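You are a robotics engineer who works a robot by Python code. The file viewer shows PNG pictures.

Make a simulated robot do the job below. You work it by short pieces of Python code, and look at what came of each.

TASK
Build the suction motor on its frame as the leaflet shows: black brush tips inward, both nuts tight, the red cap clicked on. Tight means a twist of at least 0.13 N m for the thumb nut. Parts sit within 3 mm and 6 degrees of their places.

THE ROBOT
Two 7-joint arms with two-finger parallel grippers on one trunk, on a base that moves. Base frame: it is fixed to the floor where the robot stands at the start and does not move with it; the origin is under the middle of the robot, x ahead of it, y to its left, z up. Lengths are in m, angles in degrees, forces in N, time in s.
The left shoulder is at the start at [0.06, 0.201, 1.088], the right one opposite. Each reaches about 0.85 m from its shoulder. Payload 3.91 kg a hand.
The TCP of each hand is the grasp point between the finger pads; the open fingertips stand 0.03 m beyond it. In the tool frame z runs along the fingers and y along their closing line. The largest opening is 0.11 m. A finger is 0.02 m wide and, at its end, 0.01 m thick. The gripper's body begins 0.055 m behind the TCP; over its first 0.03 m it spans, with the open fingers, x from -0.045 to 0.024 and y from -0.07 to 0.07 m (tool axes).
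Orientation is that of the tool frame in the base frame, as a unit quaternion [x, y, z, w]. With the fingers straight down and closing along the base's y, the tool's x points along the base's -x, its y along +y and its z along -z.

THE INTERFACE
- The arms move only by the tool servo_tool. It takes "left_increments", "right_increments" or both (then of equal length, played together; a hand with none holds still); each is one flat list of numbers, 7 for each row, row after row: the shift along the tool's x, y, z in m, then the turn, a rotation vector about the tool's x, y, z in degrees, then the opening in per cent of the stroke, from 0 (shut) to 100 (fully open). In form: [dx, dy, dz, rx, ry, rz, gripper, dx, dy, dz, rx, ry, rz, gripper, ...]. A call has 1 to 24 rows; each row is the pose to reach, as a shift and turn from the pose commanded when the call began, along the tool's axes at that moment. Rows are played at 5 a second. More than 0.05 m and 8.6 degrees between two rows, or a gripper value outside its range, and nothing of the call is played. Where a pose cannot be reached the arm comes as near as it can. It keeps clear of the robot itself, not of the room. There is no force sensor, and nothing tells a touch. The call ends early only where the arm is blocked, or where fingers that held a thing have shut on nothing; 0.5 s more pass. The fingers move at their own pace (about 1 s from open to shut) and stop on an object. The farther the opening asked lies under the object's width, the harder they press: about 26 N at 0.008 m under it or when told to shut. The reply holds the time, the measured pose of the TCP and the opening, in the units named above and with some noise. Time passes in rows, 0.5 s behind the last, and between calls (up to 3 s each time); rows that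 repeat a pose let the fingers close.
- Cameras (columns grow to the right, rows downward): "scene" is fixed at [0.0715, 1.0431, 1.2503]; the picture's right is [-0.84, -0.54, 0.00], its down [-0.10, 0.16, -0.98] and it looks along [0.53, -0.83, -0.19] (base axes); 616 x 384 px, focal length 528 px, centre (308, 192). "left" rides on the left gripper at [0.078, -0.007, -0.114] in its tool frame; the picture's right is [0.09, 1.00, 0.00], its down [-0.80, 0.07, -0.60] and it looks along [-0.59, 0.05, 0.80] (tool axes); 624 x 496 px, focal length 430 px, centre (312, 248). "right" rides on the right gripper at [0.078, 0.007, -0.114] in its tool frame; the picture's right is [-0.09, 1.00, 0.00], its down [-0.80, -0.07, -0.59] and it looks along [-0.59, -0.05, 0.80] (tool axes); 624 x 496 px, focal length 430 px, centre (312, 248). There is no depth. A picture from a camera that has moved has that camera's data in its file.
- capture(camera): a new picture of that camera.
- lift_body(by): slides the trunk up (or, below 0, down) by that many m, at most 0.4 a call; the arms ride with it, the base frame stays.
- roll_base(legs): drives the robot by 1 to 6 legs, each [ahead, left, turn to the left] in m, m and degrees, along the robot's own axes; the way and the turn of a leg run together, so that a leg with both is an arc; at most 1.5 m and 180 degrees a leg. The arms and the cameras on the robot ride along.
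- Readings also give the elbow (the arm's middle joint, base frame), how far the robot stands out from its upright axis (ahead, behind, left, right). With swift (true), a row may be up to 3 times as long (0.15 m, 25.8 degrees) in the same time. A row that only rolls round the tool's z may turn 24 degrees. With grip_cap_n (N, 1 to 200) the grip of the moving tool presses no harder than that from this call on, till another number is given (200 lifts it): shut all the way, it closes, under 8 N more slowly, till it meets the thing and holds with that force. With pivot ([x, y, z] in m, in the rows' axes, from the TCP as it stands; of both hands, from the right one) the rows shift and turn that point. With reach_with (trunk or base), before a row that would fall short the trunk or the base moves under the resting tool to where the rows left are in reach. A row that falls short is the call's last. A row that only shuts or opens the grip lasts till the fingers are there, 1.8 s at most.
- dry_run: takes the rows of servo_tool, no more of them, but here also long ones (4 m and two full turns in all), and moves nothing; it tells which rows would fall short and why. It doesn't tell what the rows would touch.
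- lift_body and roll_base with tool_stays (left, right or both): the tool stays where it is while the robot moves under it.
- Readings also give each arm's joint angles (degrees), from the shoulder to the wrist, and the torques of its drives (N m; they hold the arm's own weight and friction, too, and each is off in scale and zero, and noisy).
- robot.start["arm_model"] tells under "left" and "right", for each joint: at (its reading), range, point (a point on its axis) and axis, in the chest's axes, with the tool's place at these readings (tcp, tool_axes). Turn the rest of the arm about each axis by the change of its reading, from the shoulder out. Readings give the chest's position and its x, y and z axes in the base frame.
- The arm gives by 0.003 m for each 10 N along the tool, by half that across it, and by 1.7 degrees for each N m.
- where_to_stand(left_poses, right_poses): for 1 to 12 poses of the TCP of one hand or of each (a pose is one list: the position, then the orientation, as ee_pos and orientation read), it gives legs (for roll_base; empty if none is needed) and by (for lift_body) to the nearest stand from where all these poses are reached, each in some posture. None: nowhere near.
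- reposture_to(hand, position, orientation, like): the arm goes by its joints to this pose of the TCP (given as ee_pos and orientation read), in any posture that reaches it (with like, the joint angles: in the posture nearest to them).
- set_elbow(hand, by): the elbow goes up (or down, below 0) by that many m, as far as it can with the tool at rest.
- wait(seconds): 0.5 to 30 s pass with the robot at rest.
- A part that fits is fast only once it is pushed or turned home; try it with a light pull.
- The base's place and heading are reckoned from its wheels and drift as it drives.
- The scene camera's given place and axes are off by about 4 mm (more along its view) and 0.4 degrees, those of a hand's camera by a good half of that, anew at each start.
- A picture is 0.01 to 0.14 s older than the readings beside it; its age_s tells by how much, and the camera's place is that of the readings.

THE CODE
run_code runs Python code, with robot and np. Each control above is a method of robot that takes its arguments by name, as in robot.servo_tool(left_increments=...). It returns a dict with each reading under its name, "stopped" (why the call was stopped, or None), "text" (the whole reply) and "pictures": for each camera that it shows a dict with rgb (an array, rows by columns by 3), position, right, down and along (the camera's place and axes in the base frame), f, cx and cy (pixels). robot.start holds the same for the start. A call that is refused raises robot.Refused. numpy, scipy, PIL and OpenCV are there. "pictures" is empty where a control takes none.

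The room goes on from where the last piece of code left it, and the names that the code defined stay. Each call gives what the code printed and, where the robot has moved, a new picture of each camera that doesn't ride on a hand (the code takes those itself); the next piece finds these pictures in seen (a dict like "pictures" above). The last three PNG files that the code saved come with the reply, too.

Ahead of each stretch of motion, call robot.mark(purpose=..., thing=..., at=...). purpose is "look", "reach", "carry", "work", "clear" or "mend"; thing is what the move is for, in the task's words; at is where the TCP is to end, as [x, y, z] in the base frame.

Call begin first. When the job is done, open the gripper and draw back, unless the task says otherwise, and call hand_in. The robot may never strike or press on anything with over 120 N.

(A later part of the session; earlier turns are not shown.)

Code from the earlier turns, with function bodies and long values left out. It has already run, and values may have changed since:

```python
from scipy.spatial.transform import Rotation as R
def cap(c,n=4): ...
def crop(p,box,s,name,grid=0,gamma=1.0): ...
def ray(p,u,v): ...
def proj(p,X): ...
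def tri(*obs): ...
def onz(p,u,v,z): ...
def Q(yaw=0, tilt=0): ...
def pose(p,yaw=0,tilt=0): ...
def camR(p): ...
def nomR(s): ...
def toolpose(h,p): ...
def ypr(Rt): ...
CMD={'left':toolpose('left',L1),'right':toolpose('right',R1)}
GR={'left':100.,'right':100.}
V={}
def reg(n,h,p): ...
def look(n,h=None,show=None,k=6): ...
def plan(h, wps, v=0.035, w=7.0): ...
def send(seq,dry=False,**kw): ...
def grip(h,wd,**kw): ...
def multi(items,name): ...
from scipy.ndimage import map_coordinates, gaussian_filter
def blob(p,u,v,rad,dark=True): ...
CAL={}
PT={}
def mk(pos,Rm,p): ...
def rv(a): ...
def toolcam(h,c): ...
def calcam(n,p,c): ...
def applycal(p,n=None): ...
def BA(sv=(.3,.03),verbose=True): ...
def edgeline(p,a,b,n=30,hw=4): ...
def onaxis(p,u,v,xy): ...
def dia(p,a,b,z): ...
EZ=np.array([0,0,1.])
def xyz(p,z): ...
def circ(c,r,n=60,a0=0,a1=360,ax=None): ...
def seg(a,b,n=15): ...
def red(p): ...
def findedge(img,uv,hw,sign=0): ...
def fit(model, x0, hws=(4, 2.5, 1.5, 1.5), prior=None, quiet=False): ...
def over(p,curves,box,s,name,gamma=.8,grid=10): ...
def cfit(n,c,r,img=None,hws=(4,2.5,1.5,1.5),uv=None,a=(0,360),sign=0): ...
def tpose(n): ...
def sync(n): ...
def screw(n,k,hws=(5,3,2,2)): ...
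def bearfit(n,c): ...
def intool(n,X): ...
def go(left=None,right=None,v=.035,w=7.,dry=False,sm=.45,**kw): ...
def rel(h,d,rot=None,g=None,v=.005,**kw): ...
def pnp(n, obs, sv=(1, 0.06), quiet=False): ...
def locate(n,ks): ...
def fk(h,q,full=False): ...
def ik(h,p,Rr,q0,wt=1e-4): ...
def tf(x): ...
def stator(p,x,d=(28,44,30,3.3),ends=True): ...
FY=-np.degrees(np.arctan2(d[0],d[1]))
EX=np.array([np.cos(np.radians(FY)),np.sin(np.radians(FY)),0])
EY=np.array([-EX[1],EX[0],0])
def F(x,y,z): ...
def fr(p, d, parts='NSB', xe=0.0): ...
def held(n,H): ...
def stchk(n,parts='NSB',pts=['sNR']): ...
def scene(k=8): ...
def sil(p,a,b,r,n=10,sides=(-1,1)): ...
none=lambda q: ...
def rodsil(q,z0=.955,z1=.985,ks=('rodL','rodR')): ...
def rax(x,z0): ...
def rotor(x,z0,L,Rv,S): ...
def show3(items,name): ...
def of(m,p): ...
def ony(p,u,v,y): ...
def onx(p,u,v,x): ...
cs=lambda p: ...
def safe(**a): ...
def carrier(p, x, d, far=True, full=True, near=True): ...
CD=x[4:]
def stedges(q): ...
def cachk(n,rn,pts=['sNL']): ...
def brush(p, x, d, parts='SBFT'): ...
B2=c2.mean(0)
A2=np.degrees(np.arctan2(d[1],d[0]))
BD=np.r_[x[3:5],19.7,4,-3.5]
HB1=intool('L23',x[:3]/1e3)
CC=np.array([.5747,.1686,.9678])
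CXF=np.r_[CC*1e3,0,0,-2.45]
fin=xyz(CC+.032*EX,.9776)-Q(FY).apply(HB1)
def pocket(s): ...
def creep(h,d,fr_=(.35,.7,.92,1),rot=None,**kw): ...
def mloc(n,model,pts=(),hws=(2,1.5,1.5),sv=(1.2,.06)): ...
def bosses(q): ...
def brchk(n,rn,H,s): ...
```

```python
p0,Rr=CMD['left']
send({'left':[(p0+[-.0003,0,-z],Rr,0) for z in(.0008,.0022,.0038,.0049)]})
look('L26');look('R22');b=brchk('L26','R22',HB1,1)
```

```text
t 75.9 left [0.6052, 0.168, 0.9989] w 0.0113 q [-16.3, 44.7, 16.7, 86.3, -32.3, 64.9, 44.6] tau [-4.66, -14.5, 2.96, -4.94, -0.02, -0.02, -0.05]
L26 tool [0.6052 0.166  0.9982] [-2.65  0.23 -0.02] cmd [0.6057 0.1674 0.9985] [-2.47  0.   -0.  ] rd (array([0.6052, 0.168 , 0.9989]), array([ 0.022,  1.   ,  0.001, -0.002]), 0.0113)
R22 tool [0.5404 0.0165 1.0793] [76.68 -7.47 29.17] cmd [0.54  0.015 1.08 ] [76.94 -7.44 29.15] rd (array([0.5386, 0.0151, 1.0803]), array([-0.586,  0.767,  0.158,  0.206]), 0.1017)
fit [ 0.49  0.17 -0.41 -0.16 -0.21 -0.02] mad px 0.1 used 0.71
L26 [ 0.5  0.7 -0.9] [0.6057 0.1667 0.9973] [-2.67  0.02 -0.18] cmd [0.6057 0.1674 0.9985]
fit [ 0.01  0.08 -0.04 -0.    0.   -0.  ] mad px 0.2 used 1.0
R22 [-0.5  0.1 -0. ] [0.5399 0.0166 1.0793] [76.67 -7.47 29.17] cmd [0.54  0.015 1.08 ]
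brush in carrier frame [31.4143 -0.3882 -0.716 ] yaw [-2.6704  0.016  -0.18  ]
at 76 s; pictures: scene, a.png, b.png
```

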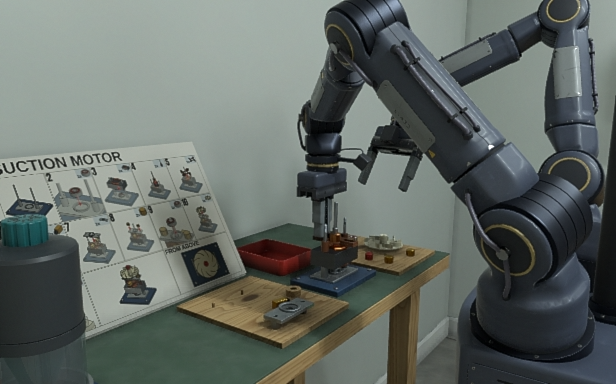

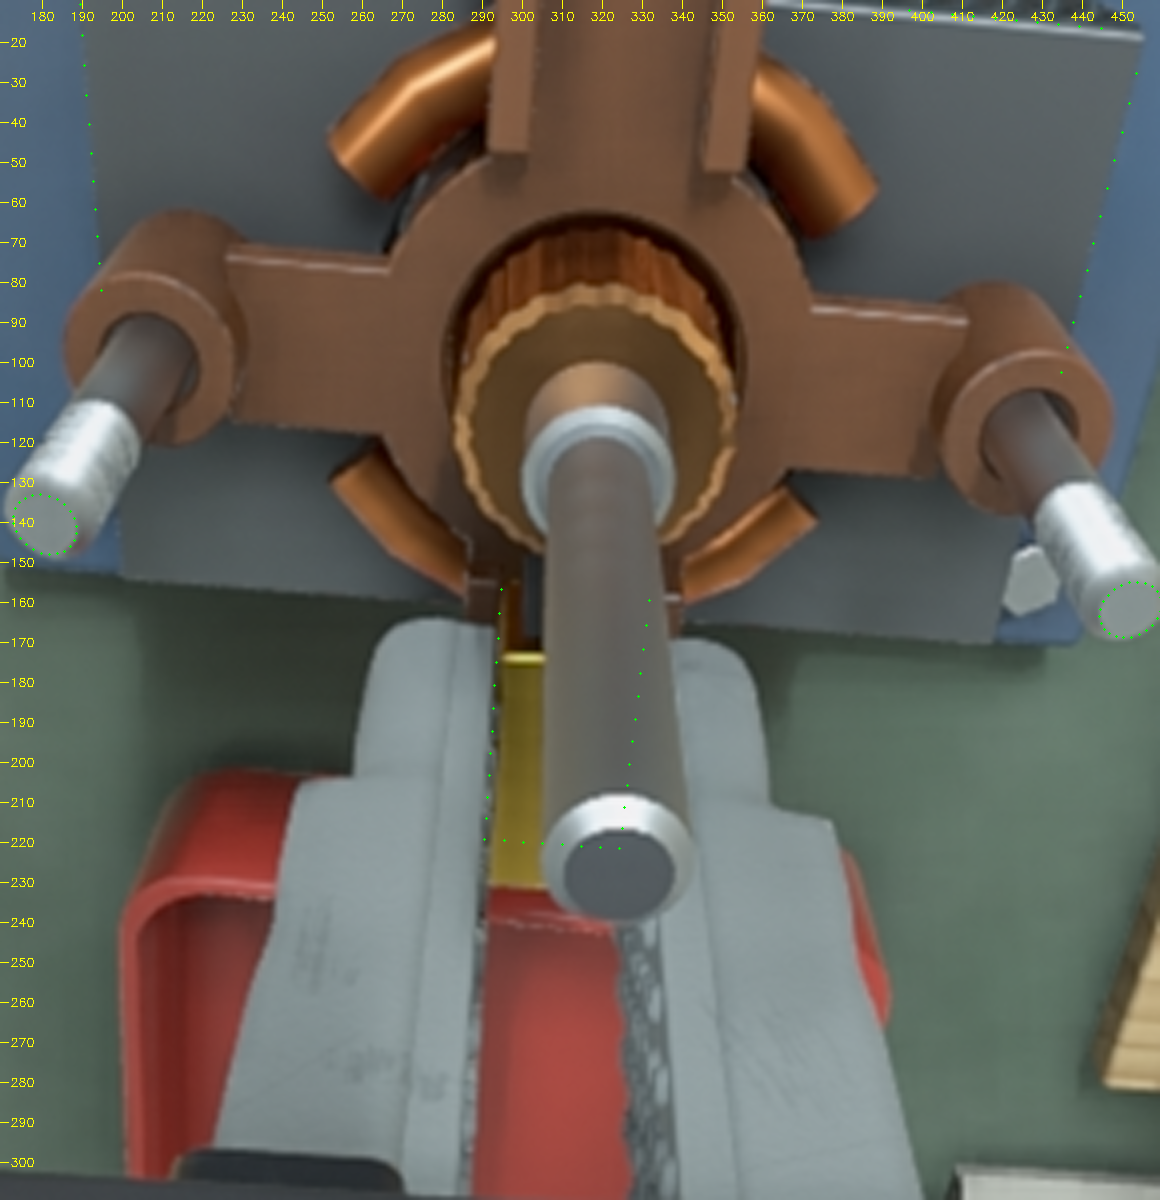

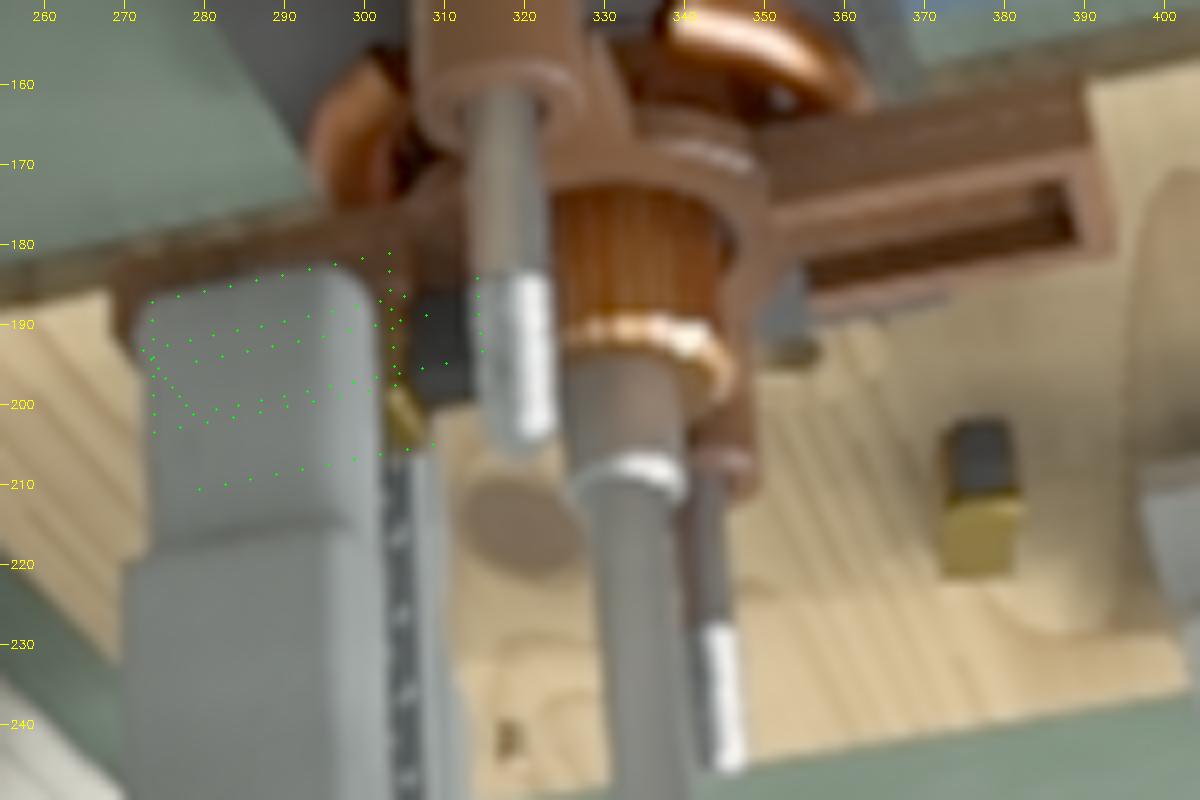

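```python
print('bridge far edge',onz(V['L22'],425,219.5,.909),onz(V['L22'],620,223.5,.909))
robot.mark(purpose='clear',thing='first brush',at=[.61,.17,1.06])
grip('left',.022)
robot.mark(purpose='reach',thing='second brush',at=list(xyz(B2,.9255)))
safe(left=[([.610,.168,1.045],None,.026),([.615,.26,1.05],Q(-30)),(xyz(B2,1.0)+[.008,-.008,0],Q(-85)),(xyz(B2,.952),Q(A2),.022)],w=8.3)
look('L27',show='a.png');look('R23');mloc('R23',none,['sFR','sNR']);S=scene()
multi([(V['R23'],(255,150,405,290),6,10,.6),(S,(305,215,365,270),9,10,.6)],'b.png')
```

```text
bridge far edge [0.5454 0.3459 0.909 ] [0.5491 0.4273 0.909 ]
t 76.6 left [0.6048, 0.1678, 0.9992] w 0.022 q [-16.4, 44.7, 16.7, 86.2, -32.3, 65.0, 44.6] tau [-4.78, -15.04, 3.1, -5.07, 0.0, 0.01, -0.05]
every row is in reach
t 80.4 left [0.5692, 0.3611, 0.9522] w 0.0233 q [21.3, 33.9, 31.8, 106.0, -45.8, 56.9, -68.3] tau [-4.43, -13.03, 3.54, -3.98, -0.1, -0.03, -0.02]
L27 tool [0.5715 0.3606 0.952 ] [-104.94    0.21   -0.05] cmd [0.5715 0.3593 0.952 ] [-104.9    0.    -0. ] rd (array([0.5692, 0.3611, 0.9522]), array([ 0.792,  0.61 , -0.001,  0.   ]), 0.0233)
R23 tool [0.5399 0.0169 1.0804] [76.76 -7.5  29.18] cmd [0.54  0.015 1.08 ] [76.94 -7.44 29.15] rd (array([0.5382, 0.0161, 1.0803]), array([-0.586,  0.768,  0.158,  0.205]), 0.1017)
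fit [-0.09  0.06 -0.33 -0.    0.01 -0.01] mad px 0.2 used 1.0
R23 [-0.1  0.6 -1.3] [0.5398 0.0175 1.079 ] [76.74 -7.5  29.17] cmd [0.54  0.015 1.08 ]
at 80 s; pictures: scene, a.png, b.png
```

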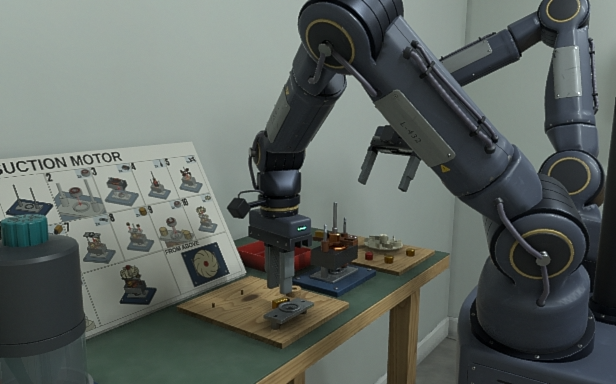

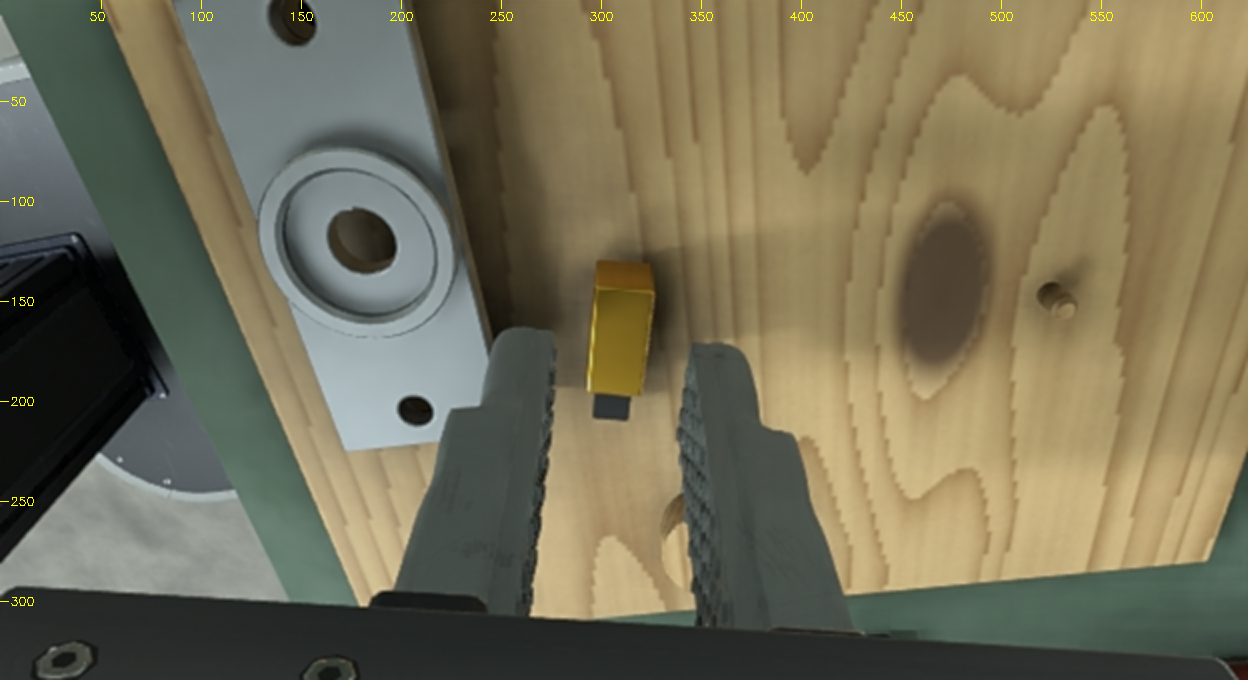

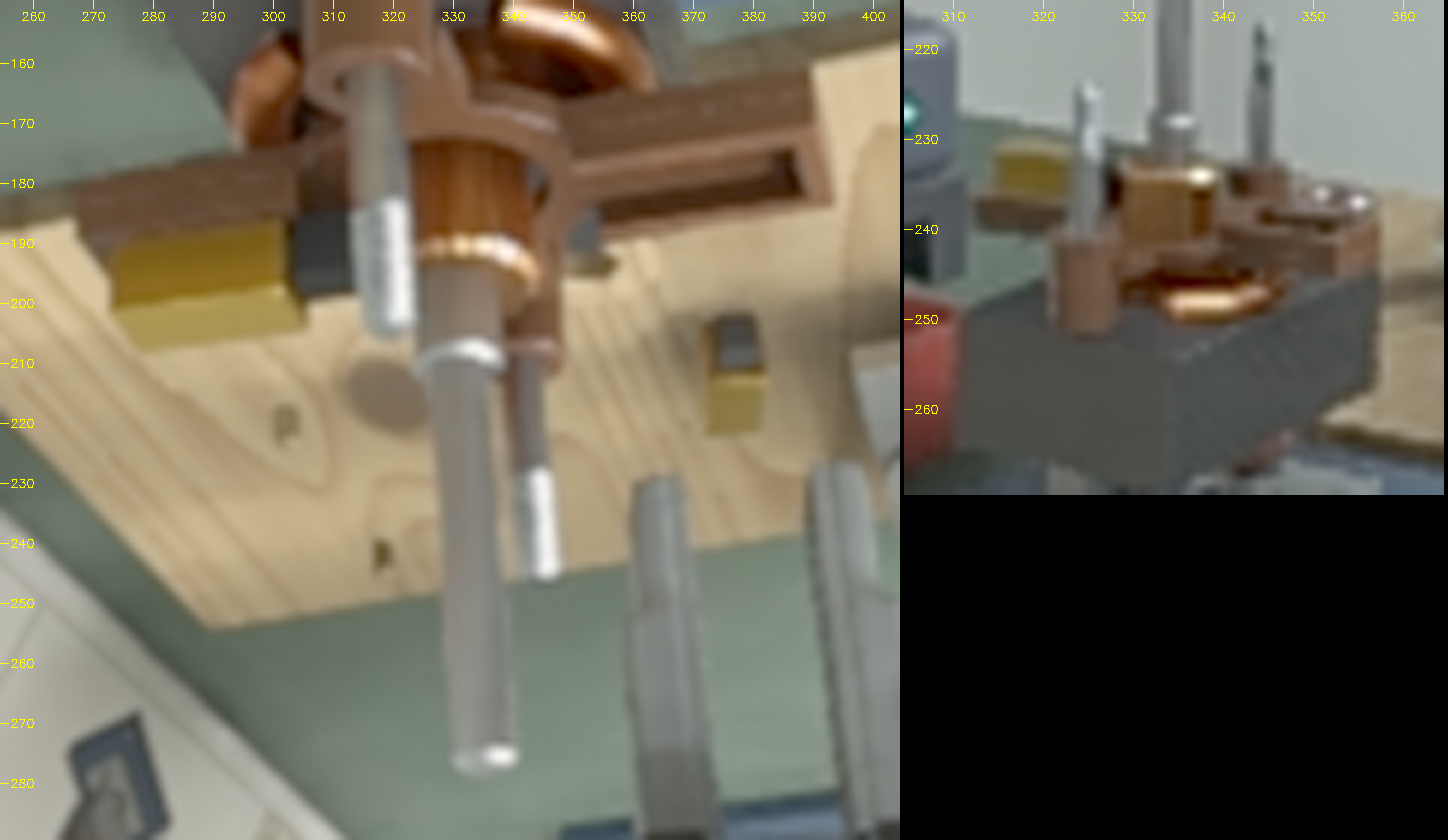

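```python
mloc('L27',lambda q:brush(q,np.r_[B2*1e3,0,0,A2],BD,'SF'),['brH1']);p=V['L27']
x=fit(lambda x:brush(p,np.r_[x[:2],904,0,0,x[2]],BD,'SBF'),np.r_[B2[:2]*1e3,A2],(3,2,1.5));B2=np.r_[x[:2],904]/1e3
e=tpose('L27')[0]-CMD['left'][0];print(e)
g=xyz(B2,.9253)-.6*e
safe(left=[(g+.012*EZ,Q(A2),.02),(g,Q(A2),.019)],v=.011)
grip('left',0,grip_cap_n=20)
p=look('L28');mloc('L28',none,['brH1'])
yw=ypr(tpose('L28')[1])[0]
x=fit(lambda x:brush(p,np.r_[x[:3],0,0,yw],BD,'SBFT'),B2*1e3,(4,3,2,1.5),prior=[3,3,.3]);HB2=intool('L28',x[:3]/1e3);print(HB2)
over(p,[m[1] for m in brush(p,np.r_[x[:3],0,0,yw],BD)],(260,120,370,260),7,'a.png')
```

```text
fit [-0.12 -0.57 -0.88  0.    0.    0.01] mad px 0.2 used 0.98
L27 [-0.1 -1.1 -0.4] [0.5714 0.3596 0.9516] [-104.93    0.21   -0.05] cmd [0.5715 0.3593 0.952 ]
fit [ 571.43  359.1  -105.76] mad px 0.17 used 0.93
[-0.      0.0003 -0.0004]
every row is in reach
t 81.7 left [0.5706, 0.3587, 0.9253] w 0.0199 q [20.8, 37.0, 29.6, 106.7, -48.8, 53.6, -66.1] tau [-3.87, -13.45, 3.65, -3.63, -0.08, -0.04, -0.09]
t 82.7 left [0.5707, 0.3584, 0.9256] w 0.0111 q [20.7, 37.1, 29.6, 106.6, -48.7, 53.7, -66.2] tau [-4.53, -12.4, 3.54, -3.18, -0.01, -0.04, 0.0]
L28 tool [0.5714 0.3589 0.9265] [-104.75    0.31   -0.07] cmd [0.5715 0.3589 0.9255] [-104.9    0.    -0. ] rd (array([0.5707, 0.3584, 0.9256]), array([ 0.792,  0.61 , -0.001,  0.   ]), 0.0111)
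fit [-2.44 -3.65 -5.69  0.   -0.    0.  ] mad px 0.09 used 1.0
L28 [-2.4 -5.1 -7.7] [0.569  0.3538 0.9188] [-104.75    0.31   -0.07] cmd [0.5715 0.3589 0.9255]
fit [569.62 357.94 902.44] mad px 0.33 used 0.76
[ 0.0042 -0.0003  0.0163]
at 83 s; pictures: scene, a.png
```

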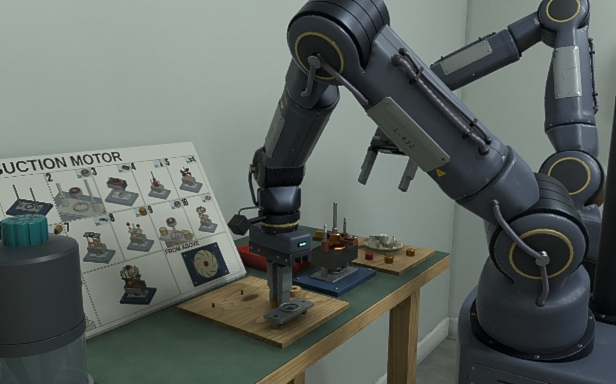

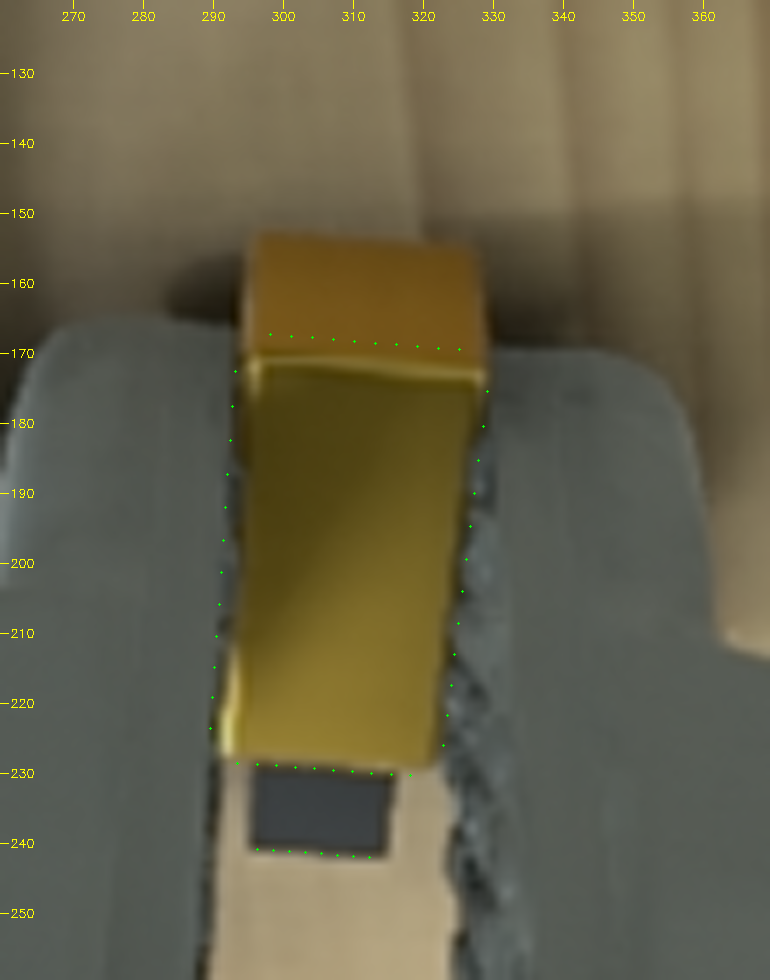

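```python
CAL['L28']=np.array([0,0,-.8,0,0,0.]);applycal(p,'L28')
x=fit(lambda x:brush(p,np.r_[x[:3],0,0,yw],BD,'SBFT'),B2*1e3,(2.5,2,1.5),prior=[3,3,.1]);HB2=intool('L28',x[:3]/1e3);print(HB2)
assert np.abs(HB2-[.0006,.0001,.0218]).max()<.0008
fin=xyz(CC-.0318*EX,.9762)-Q(FY).apply(HB2);print(fin)
robot.mark(purpose='carry',thing='second brush',at=list(fin))
safe(left=[([.5715,.358,.96],None,None,.02),([.555,.32,1.02],Q(-60)),([.533,.24,1.03],Q(-20)),(fin-.006*EX+.026*EZ,Q(FY)),(fin-.0018*EX+.010*EZ,None,None,.015)],v=.03,w=8.2,sm=.3)
look('L29');look('R24');b=brchk('L29','R24',HB2,-1)
```

```text
fit [570.6  357.44 900.56] mad px 0.23 used 0.93
[-0.0016 -0.0003  0.0251]
Traceback (most recent call last):
  File "code59", line 4, in <module>
    assert np.abs(HB2-[.0006,.0001,.0218]).max()<.0008
           ^^^^^^^^^^^^^^^^^^^^^^^^^^^^^^^^^^^^^^^^^^^
AssertionError
at 83 s; pictures: none, as the robot has not moved
```

```python
x=fit(lambda x:brush(p,np.r_[x[:2],904,0,0,yw],BD,'SBF'),B2[:2]*1e3,(2.5,2,1.5));HB2=intool('L28',np.r_[x,904]/1e3);print(HB2)
assert np.abs(HB2-[.0006,.0001,.0218]).max()<.0008
HB2[1]=.0001
fin=xyz(CC-.0318*EX,.9762)-Q(FY).apply(HB2);print(fin)
robot.mark(purpose='carry',thing='second brush',at=list(fin))
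safe(left=[([.5715,.358,.96],None,None,.02),([.555,.32,1.02],Q(-60)),([.533,.24,1.03],Q(-20)),(fin-.006*EX+.026*EZ,Q(FY)),(fin-.0018*EX+.010*EZ,None,None,.015)],v=.03,w=8.2,sm=.3)
look('L29');look('R24');b=brchk('L29','R24',HB2,-1)
```

```text
fit [570.87 359.13] mad px 0.38 used 0.68
[ 0.0001 -0.0005  0.0217]
[0.543  0.1699 0.9979]
every row is in reach
t 86.7 left [0.5407, 0.1692, 1.007] w 0.011 q [-16.8, 37.2, 19.8, 99.3, -32.4, 61.5, 51.2] tau [-3.9, -12.32, 2.83, -5.13, 0.0, 0.1, -0.1]
L29 tool [0.5431 0.1689 1.0071] [-2.68  0.25 -0.17] cmd [0.5412 0.1699 1.0079] [-2.47  0.   -0.  ] rd (array([0.5407, 0.1692, 1.007 ]), array([ 0.024,  1.   , -0.002, -0.002]), 0.011)
R24 tool [0.5393 0.0166 1.079 ] [76.68 -7.47 29.27] cmd [0.54  0.015 1.08 ] [76.94 -7.44 29.15] rd (array([0.5378, 0.0155, 1.0809]), array([-0.587,  0.767,  0.158,  0.206]), 0.1017)
fit [-0.02 -0.13 -0.01  0.01 -0.01 -0.1 ] mad px 0.2 used 1.0
L29 [-0.   0.4 -0.5] [0.5431 0.1693 1.0065] [-2.78  0.24 -0.15] cmd [0.5412 0.1699 1.0079]
fit [ 0.04  0.33 -0.54 -0.    0.   -0.  ] mad px 0.2 used 1.0
R24 [ 0.5 -0.2 -0. ] [0.5398 0.0164 1.079 ] [76.68 -7.46 29.27] cmd [0.54  0.015 1.08 ]
brush in carrier frame [-31.7627  -0.6423   8.6696] yaw [-2.7806  0.243  -0.1534]
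at 87 s; pictures: scene, a.png, b.png
```

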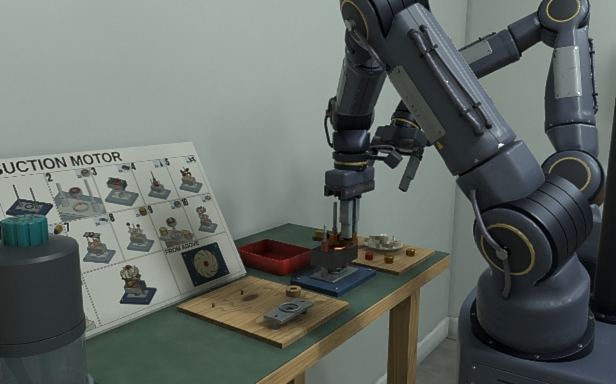

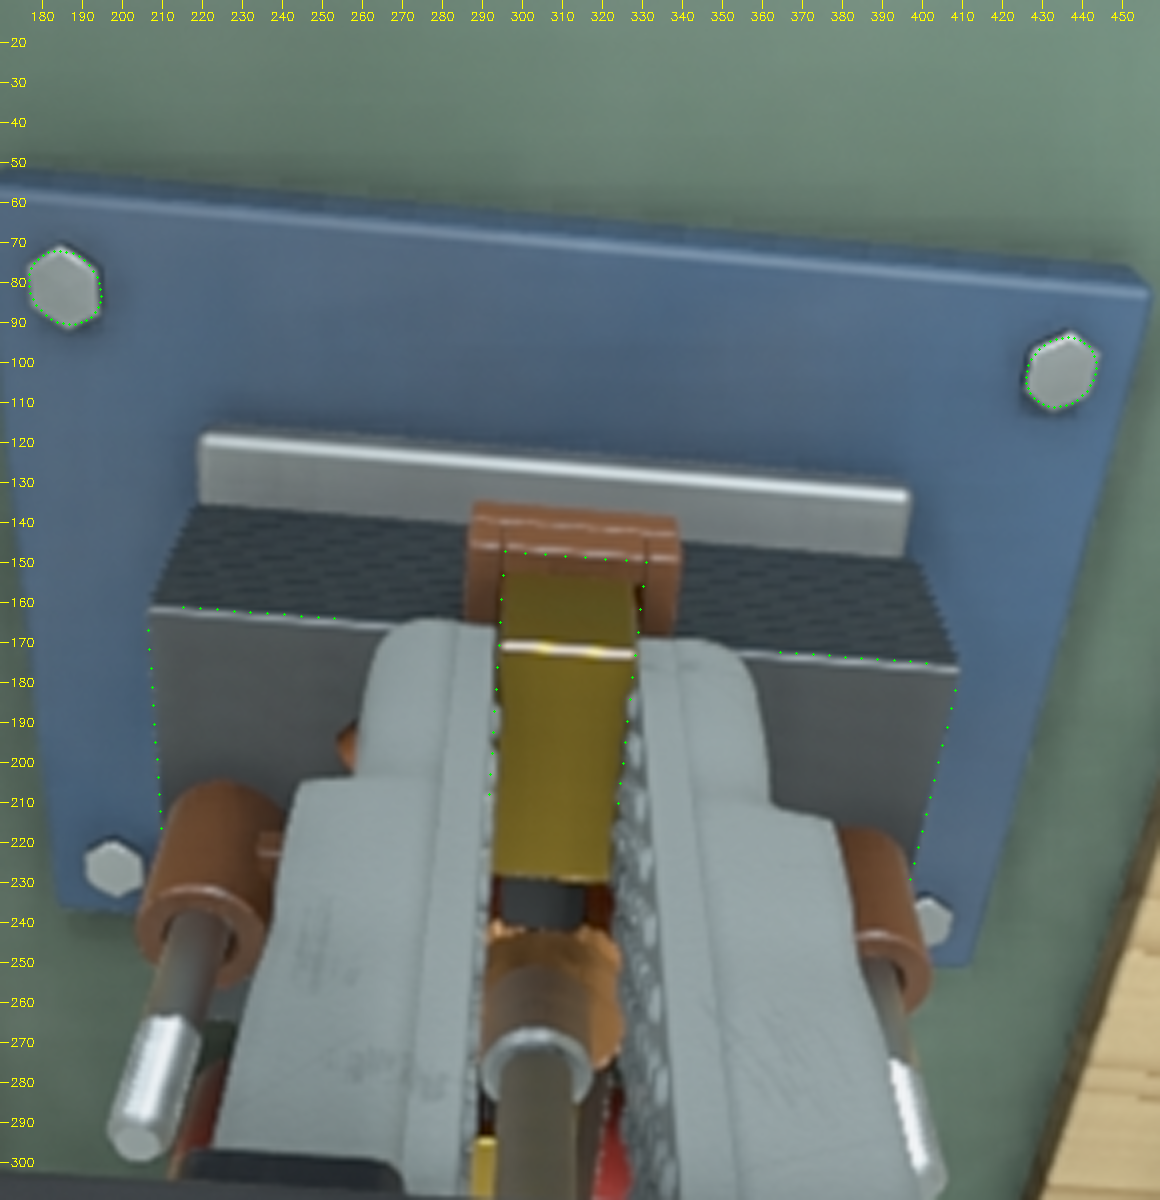

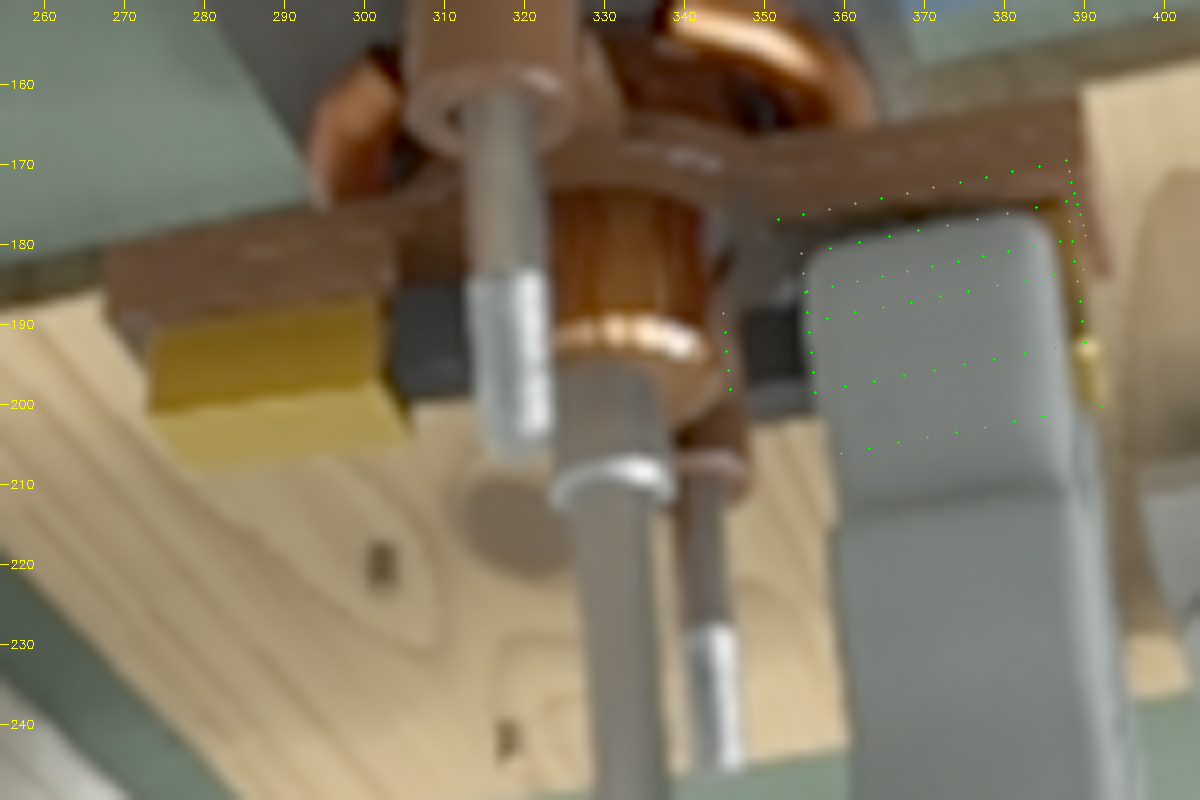

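```python
HB2[0]=.0006
creep('left',[.0028,.0001,-.002])
look('L30');look('R25');b=brchk('L30','R25',HB2,-1)
```

```text
t 87.8 left [0.5444, 0.1703, 1.0051] w 0.011 q [-16.6, 37.5, 19.6, 99.1, -32.5, 61.3, 50.9] tau [-3.47, -13.46, 2.93, -4.44, -0.04, 0.0, -0.05]
L30 tool [0.5447 0.1698 1.006 ] [-2.68  0.16 -0.26] cmd [0.544  0.17   1.0059] [-2.47  0.   -0.  ] rd (array([0.5444, 0.1703, 1.0051]), array([ 0.024,  1.   , -0.002, -0.002]), 0.011)
R25 tool [0.5394 0.0166 1.079 ] [76.69 -7.47 29.27] cmd [0.54  0.015 1.08 ] [76.94 -7.44 29.15] rd (array([0.5379, 0.0155, 1.081 ]), array([-0.587,  0.767,  0.158,  0.206]), 0.1017)
fit [-0.04 -0.37  0.09  0.24  0.   -0.02] mad px 0.19 used 1.0
L30 [ 0.5  0.1 -1.4] [0.5452 0.17   1.0046] [-2.7   0.16 -0.01] cmd [0.544  0.17   1.0059]
fit [ 0.05  0.14 -0.33 -0.    0.   -0.  ] mad px 0.2 used 1.0
R25 [ 0.6 -0.4  0.2] [0.5399 0.0162 1.0792] [76.69 -7.47 29.27] cmd [0.54  0.015 1.08 ]
brush in carrier frame [-30.2059   0.1728   6.686 ] yaw [-2.7035  0.1596 -0.0148]
at 88 s; pictures: scene, a.png, b.png
```

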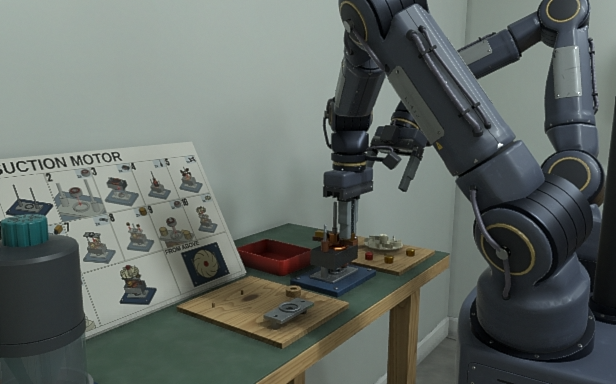

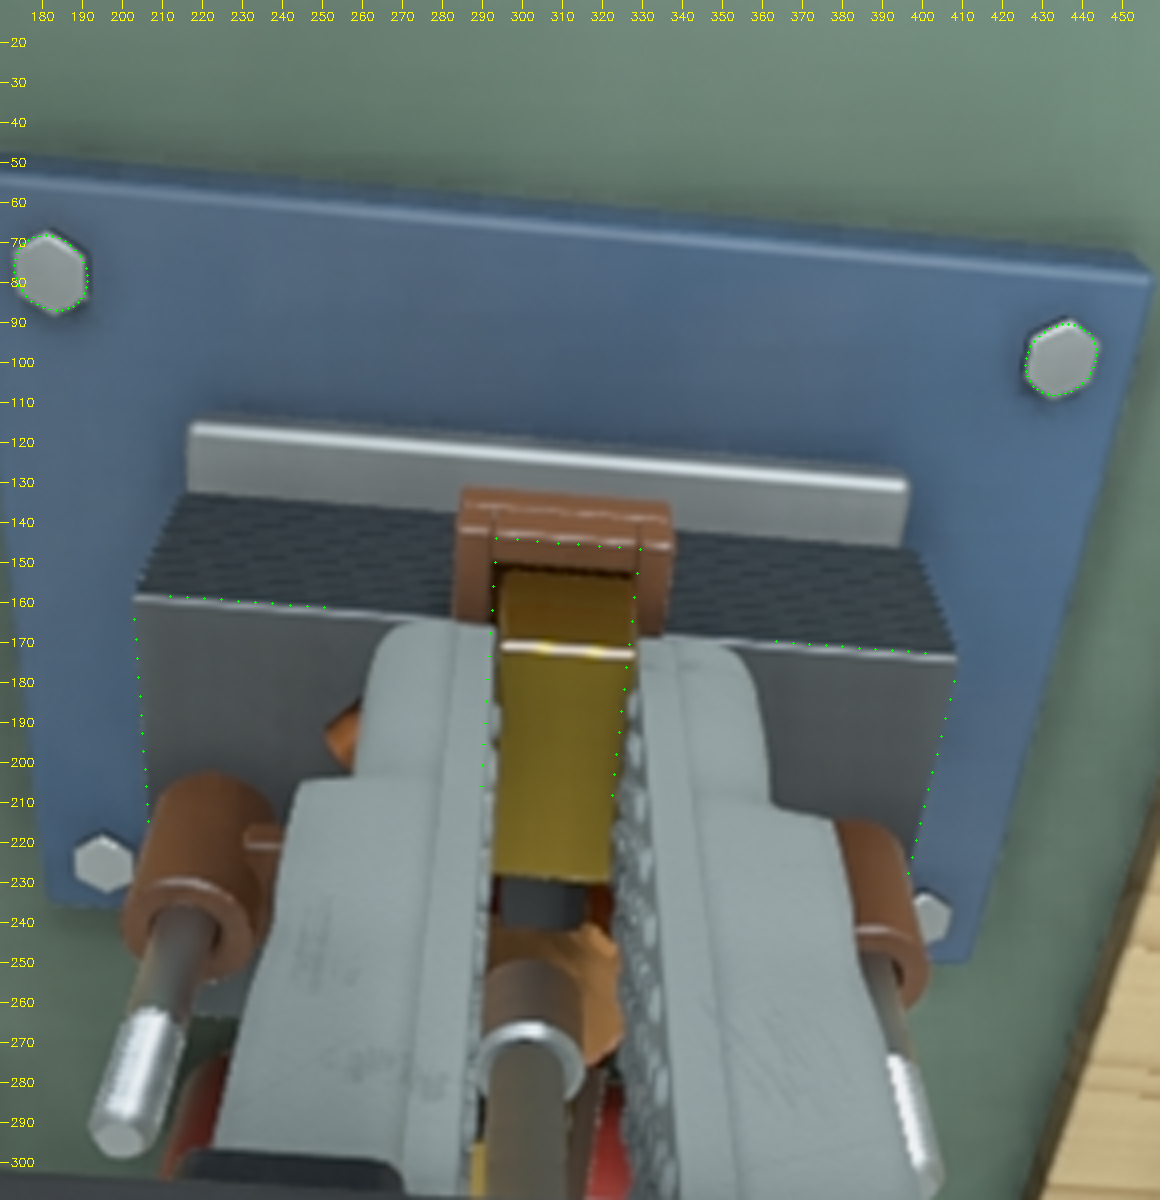

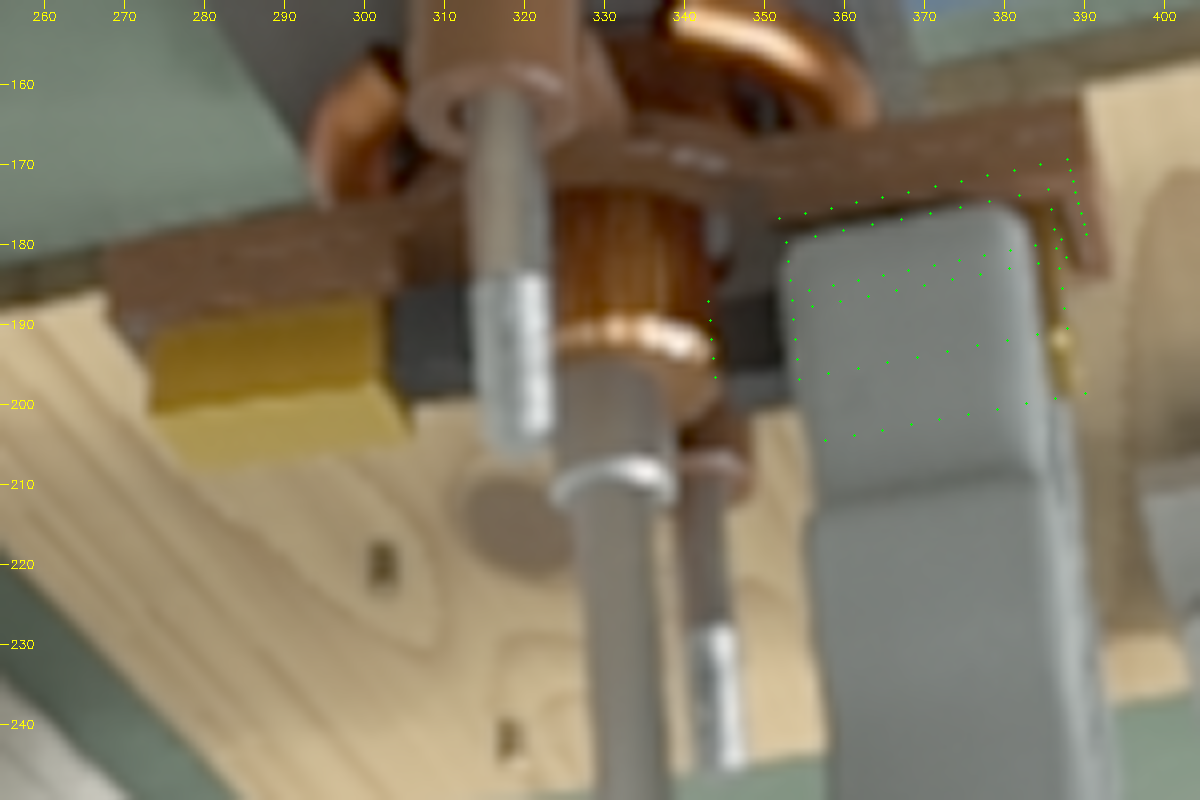

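```python
p0,Rr=CMD['left']
send({'left':[(p0+[dx,-.0002,-z],Rr,0) for dx,z in((.0003,.001),(.0003,.003),(0,.0055),(-.0003,.007))]})
look('L31');look('R26');b=brchk('L31','R26',HB2,-1)
```

```text
t 89.0 left [0.5435, 0.168, 0.9991] w 0.011 q [-16.7, 38.2, 19.2, 99.5, -32.9, 60.3, 51.3] tau [-3.44, -12.37, 2.84, -4.68, -0.08, -0.1, -0.06]
L31 tool [0.5457 0.1694 0.9984] [-2.8   0.27 -0.15] cmd [0.5437 0.1698 0.9989] [-2.47  0.   -0.  ] rd (array([0.5435, 0.168 , 0.9991]), array([ 0.024,  1.   , -0.002, -0.002]), 0.011)
R26 tool [0.5393 0.0165 1.079 ] [76.69 -7.48 29.27] cmd [0.54  0.015 1.08 ] [76.94 -7.44 29.15] rd (array([0.5378, 0.0155, 1.081 ]), array([-0.587,  0.767,  0.158,  0.206]), 0.1017)
fit [-0.24 -0.31  0.34  0.02 -0.01 -0.  ] mad px 0.2 used 1.0
L31 [-0.7 -0.3 -0.7] [0.545  0.1691 0.9978] [-2.81  0.26 -0.13] cmd [0.5437 0.1698 0.9989]
fit [ 0.01  0.23 -0.29 -0.    0.   -0.  ] mad px 0.2 used 1.0
R26 [ 0.5 -0.3  0.2] [0.5398 0.0162 1.0792] [76.69 -7.47 29.27] cmd [0.54  0.015 1.08 ]
brush in carrier frame [-30.4117  -0.7593  -0.099 ] yaw [-2.8071  0.2575 -0.1327]
at 89 s; pictures: scene, a.png, b.png
```

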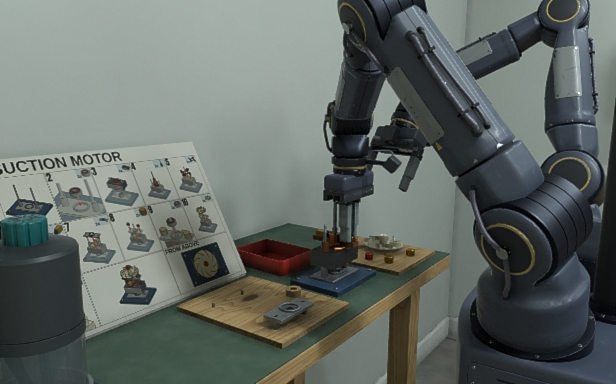

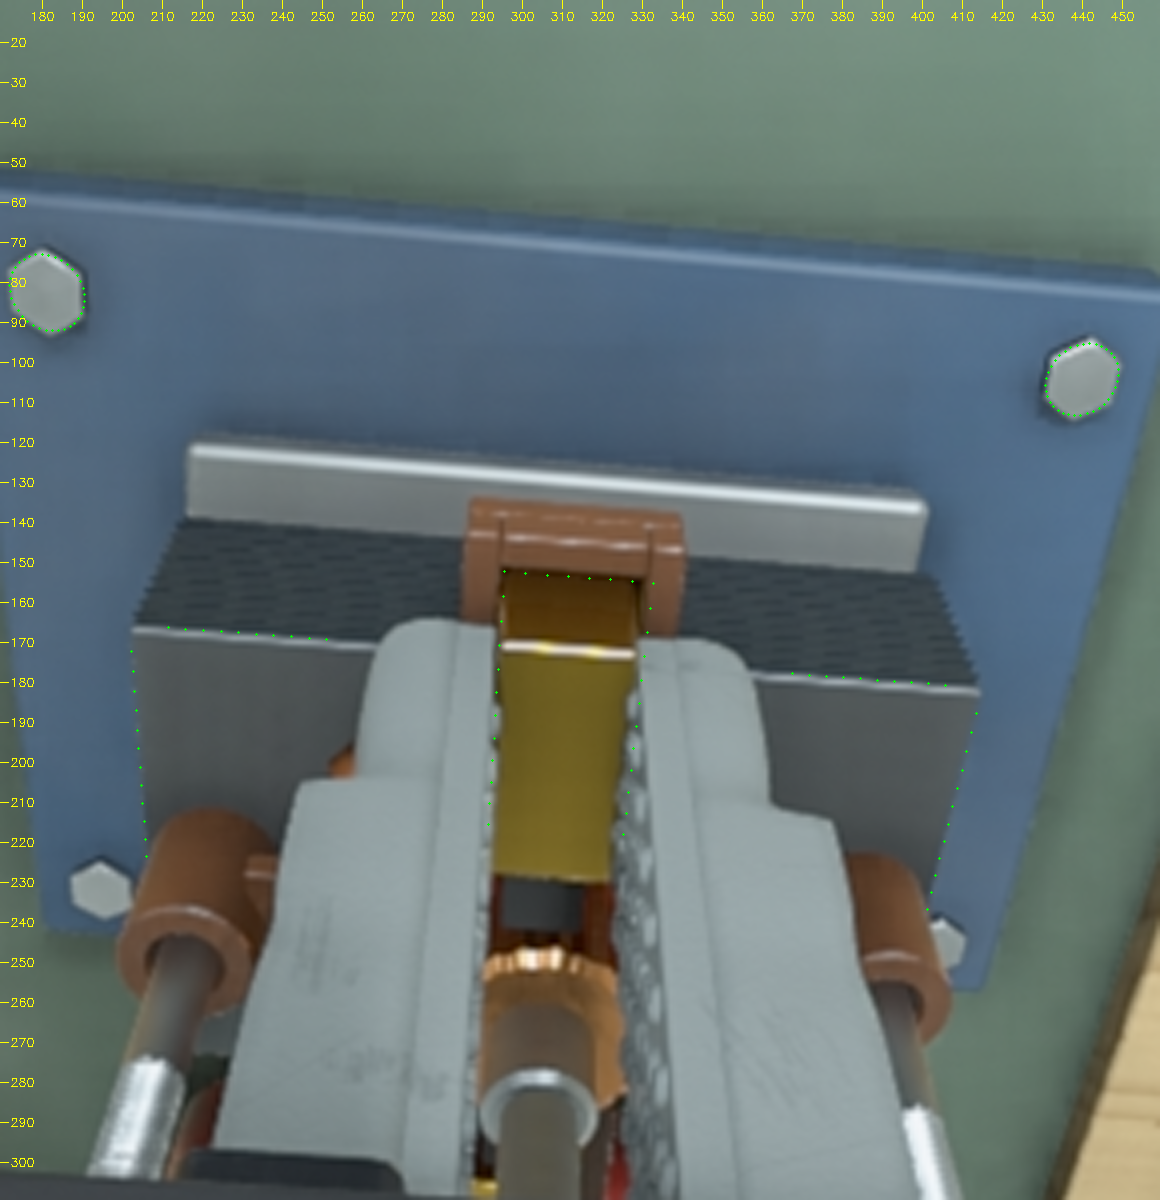

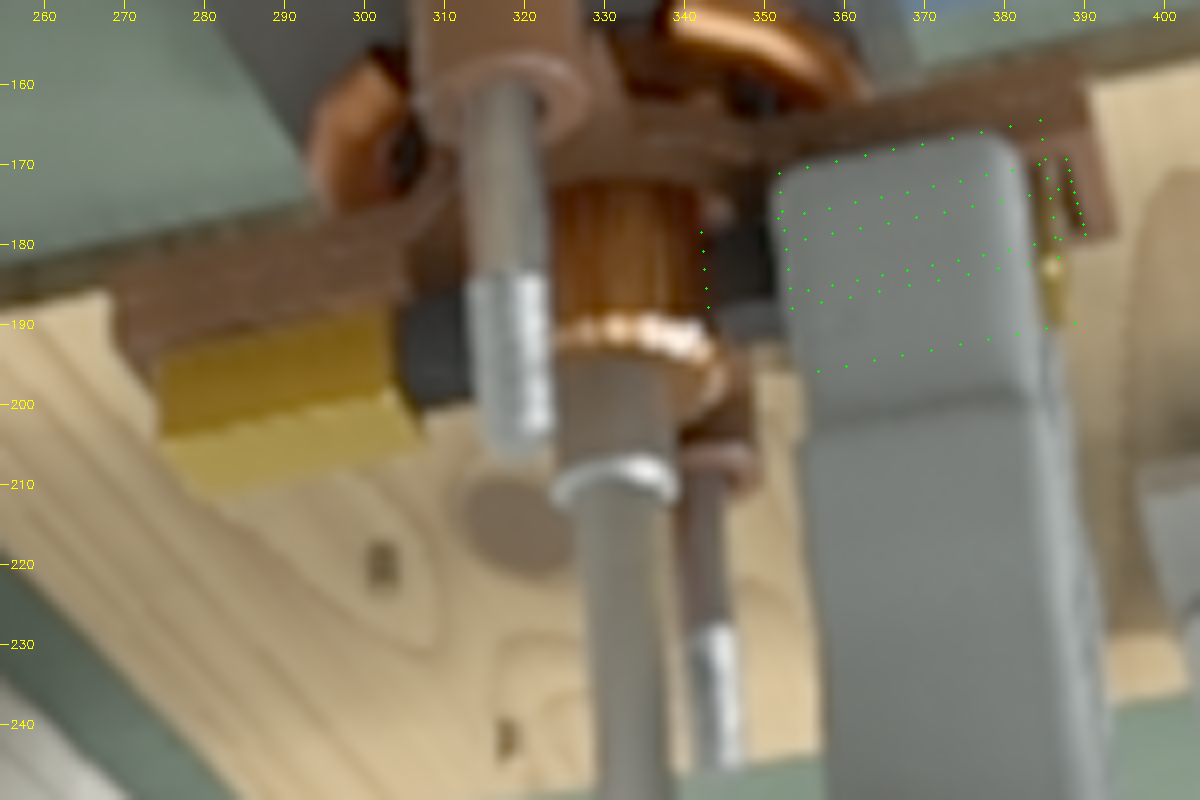

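```python
BR=(PT['brH1']+PT['brH2'])/2;d=PT['brH2']-PT['brH1'];BY=-np.degrees(np.arctan2(d[0],d[1]));print(BR,BY,onz(V['L27'],172.5,224.5,.909),onz(V['L16'],569,231,.909))
p0,Rr=CMD['left'];p1=p0+[-.0007,.0002,.0002]
robot.mark(purpose='clear',thing='second brush',at=[.538,.17,1.05])
send({'left':[(p1,Rr,0),(p1,Rr,20)]})
robot.mark(purpose='reach',thing='top bridge',at=list(xyz(BR,.93)))
safe(left=[([.538,.171,1.045],None,.026),([.528,.26,1.05],None,.05),(xyz(BR,1.01)+[0,-.015,0],Q(BY),.1),(xyz(BR,.957),Q(BY),.106)])
look('L32',show='a.png');look('R27');mloc('R27',none,['sFR','sNR']);S=scene()
multi([(V['R27'],(255,150,405,290),6,10,.6),(S,(305,215,365,270),9,10,.6)],'b.png')
```

```text
[0.5293 0.3899 0.9095] -2.3978711199724834 [0.5101 0.3471 0.909 ] [0.5135 0.4346 0.909 ]
t 90.0 left [0.541, 0.1696, 0.9986] w 0.0225 q [-17.1, 37.9, 19.1, 100.0, -33.3, 60.2, 51.9] tau [-4.13, -12.83, 3.26, -5.03, 0.02, 0.04, -0.04]
every row is in reach
t 93.0 left [0.5297, 0.388, 0.957] w 0.1056 q [10.6, 23.6, 11.8, 114.2, -34.2, 48.0, 22.2] tau [-3.52, -10.96, 2.46, -4.25, -0.01, 0.04, -0.02]
L32 tool [0.5312 0.3889 0.9566] [-2.48 -0.06 -0.05] cmd [0.5293 0.3899 0.957 ] [-2.4  0.  -0. ] rd (array([0.5297, 0.388 , 0.957 ]), array([0.021, 1.   , 0.   , 0.   ]), 0.1056)
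R27 tool [0.5403 0.0168 1.0799] [76.71 -7.63 29.07] cmd [0.54  0.015 1.08 ] [76.94 -7.44 29.15] rd (array([0.5385, 0.0155, 1.0805]), array([-0.586,  0.768,  0.157,  0.205]), 0.1017)
fit [ 0.15  0.3  -0.55 -0.    0.01 -0.01] mad px 0.21 used 1.0
R27 [-0.9  0.8 -0.6] [0.5394 0.0176 1.0794] [76.7  -7.63 29.07] cmd [0.54  0.015 1.08 ]
at 93 s; pictures: scene, a.png, b.png
```

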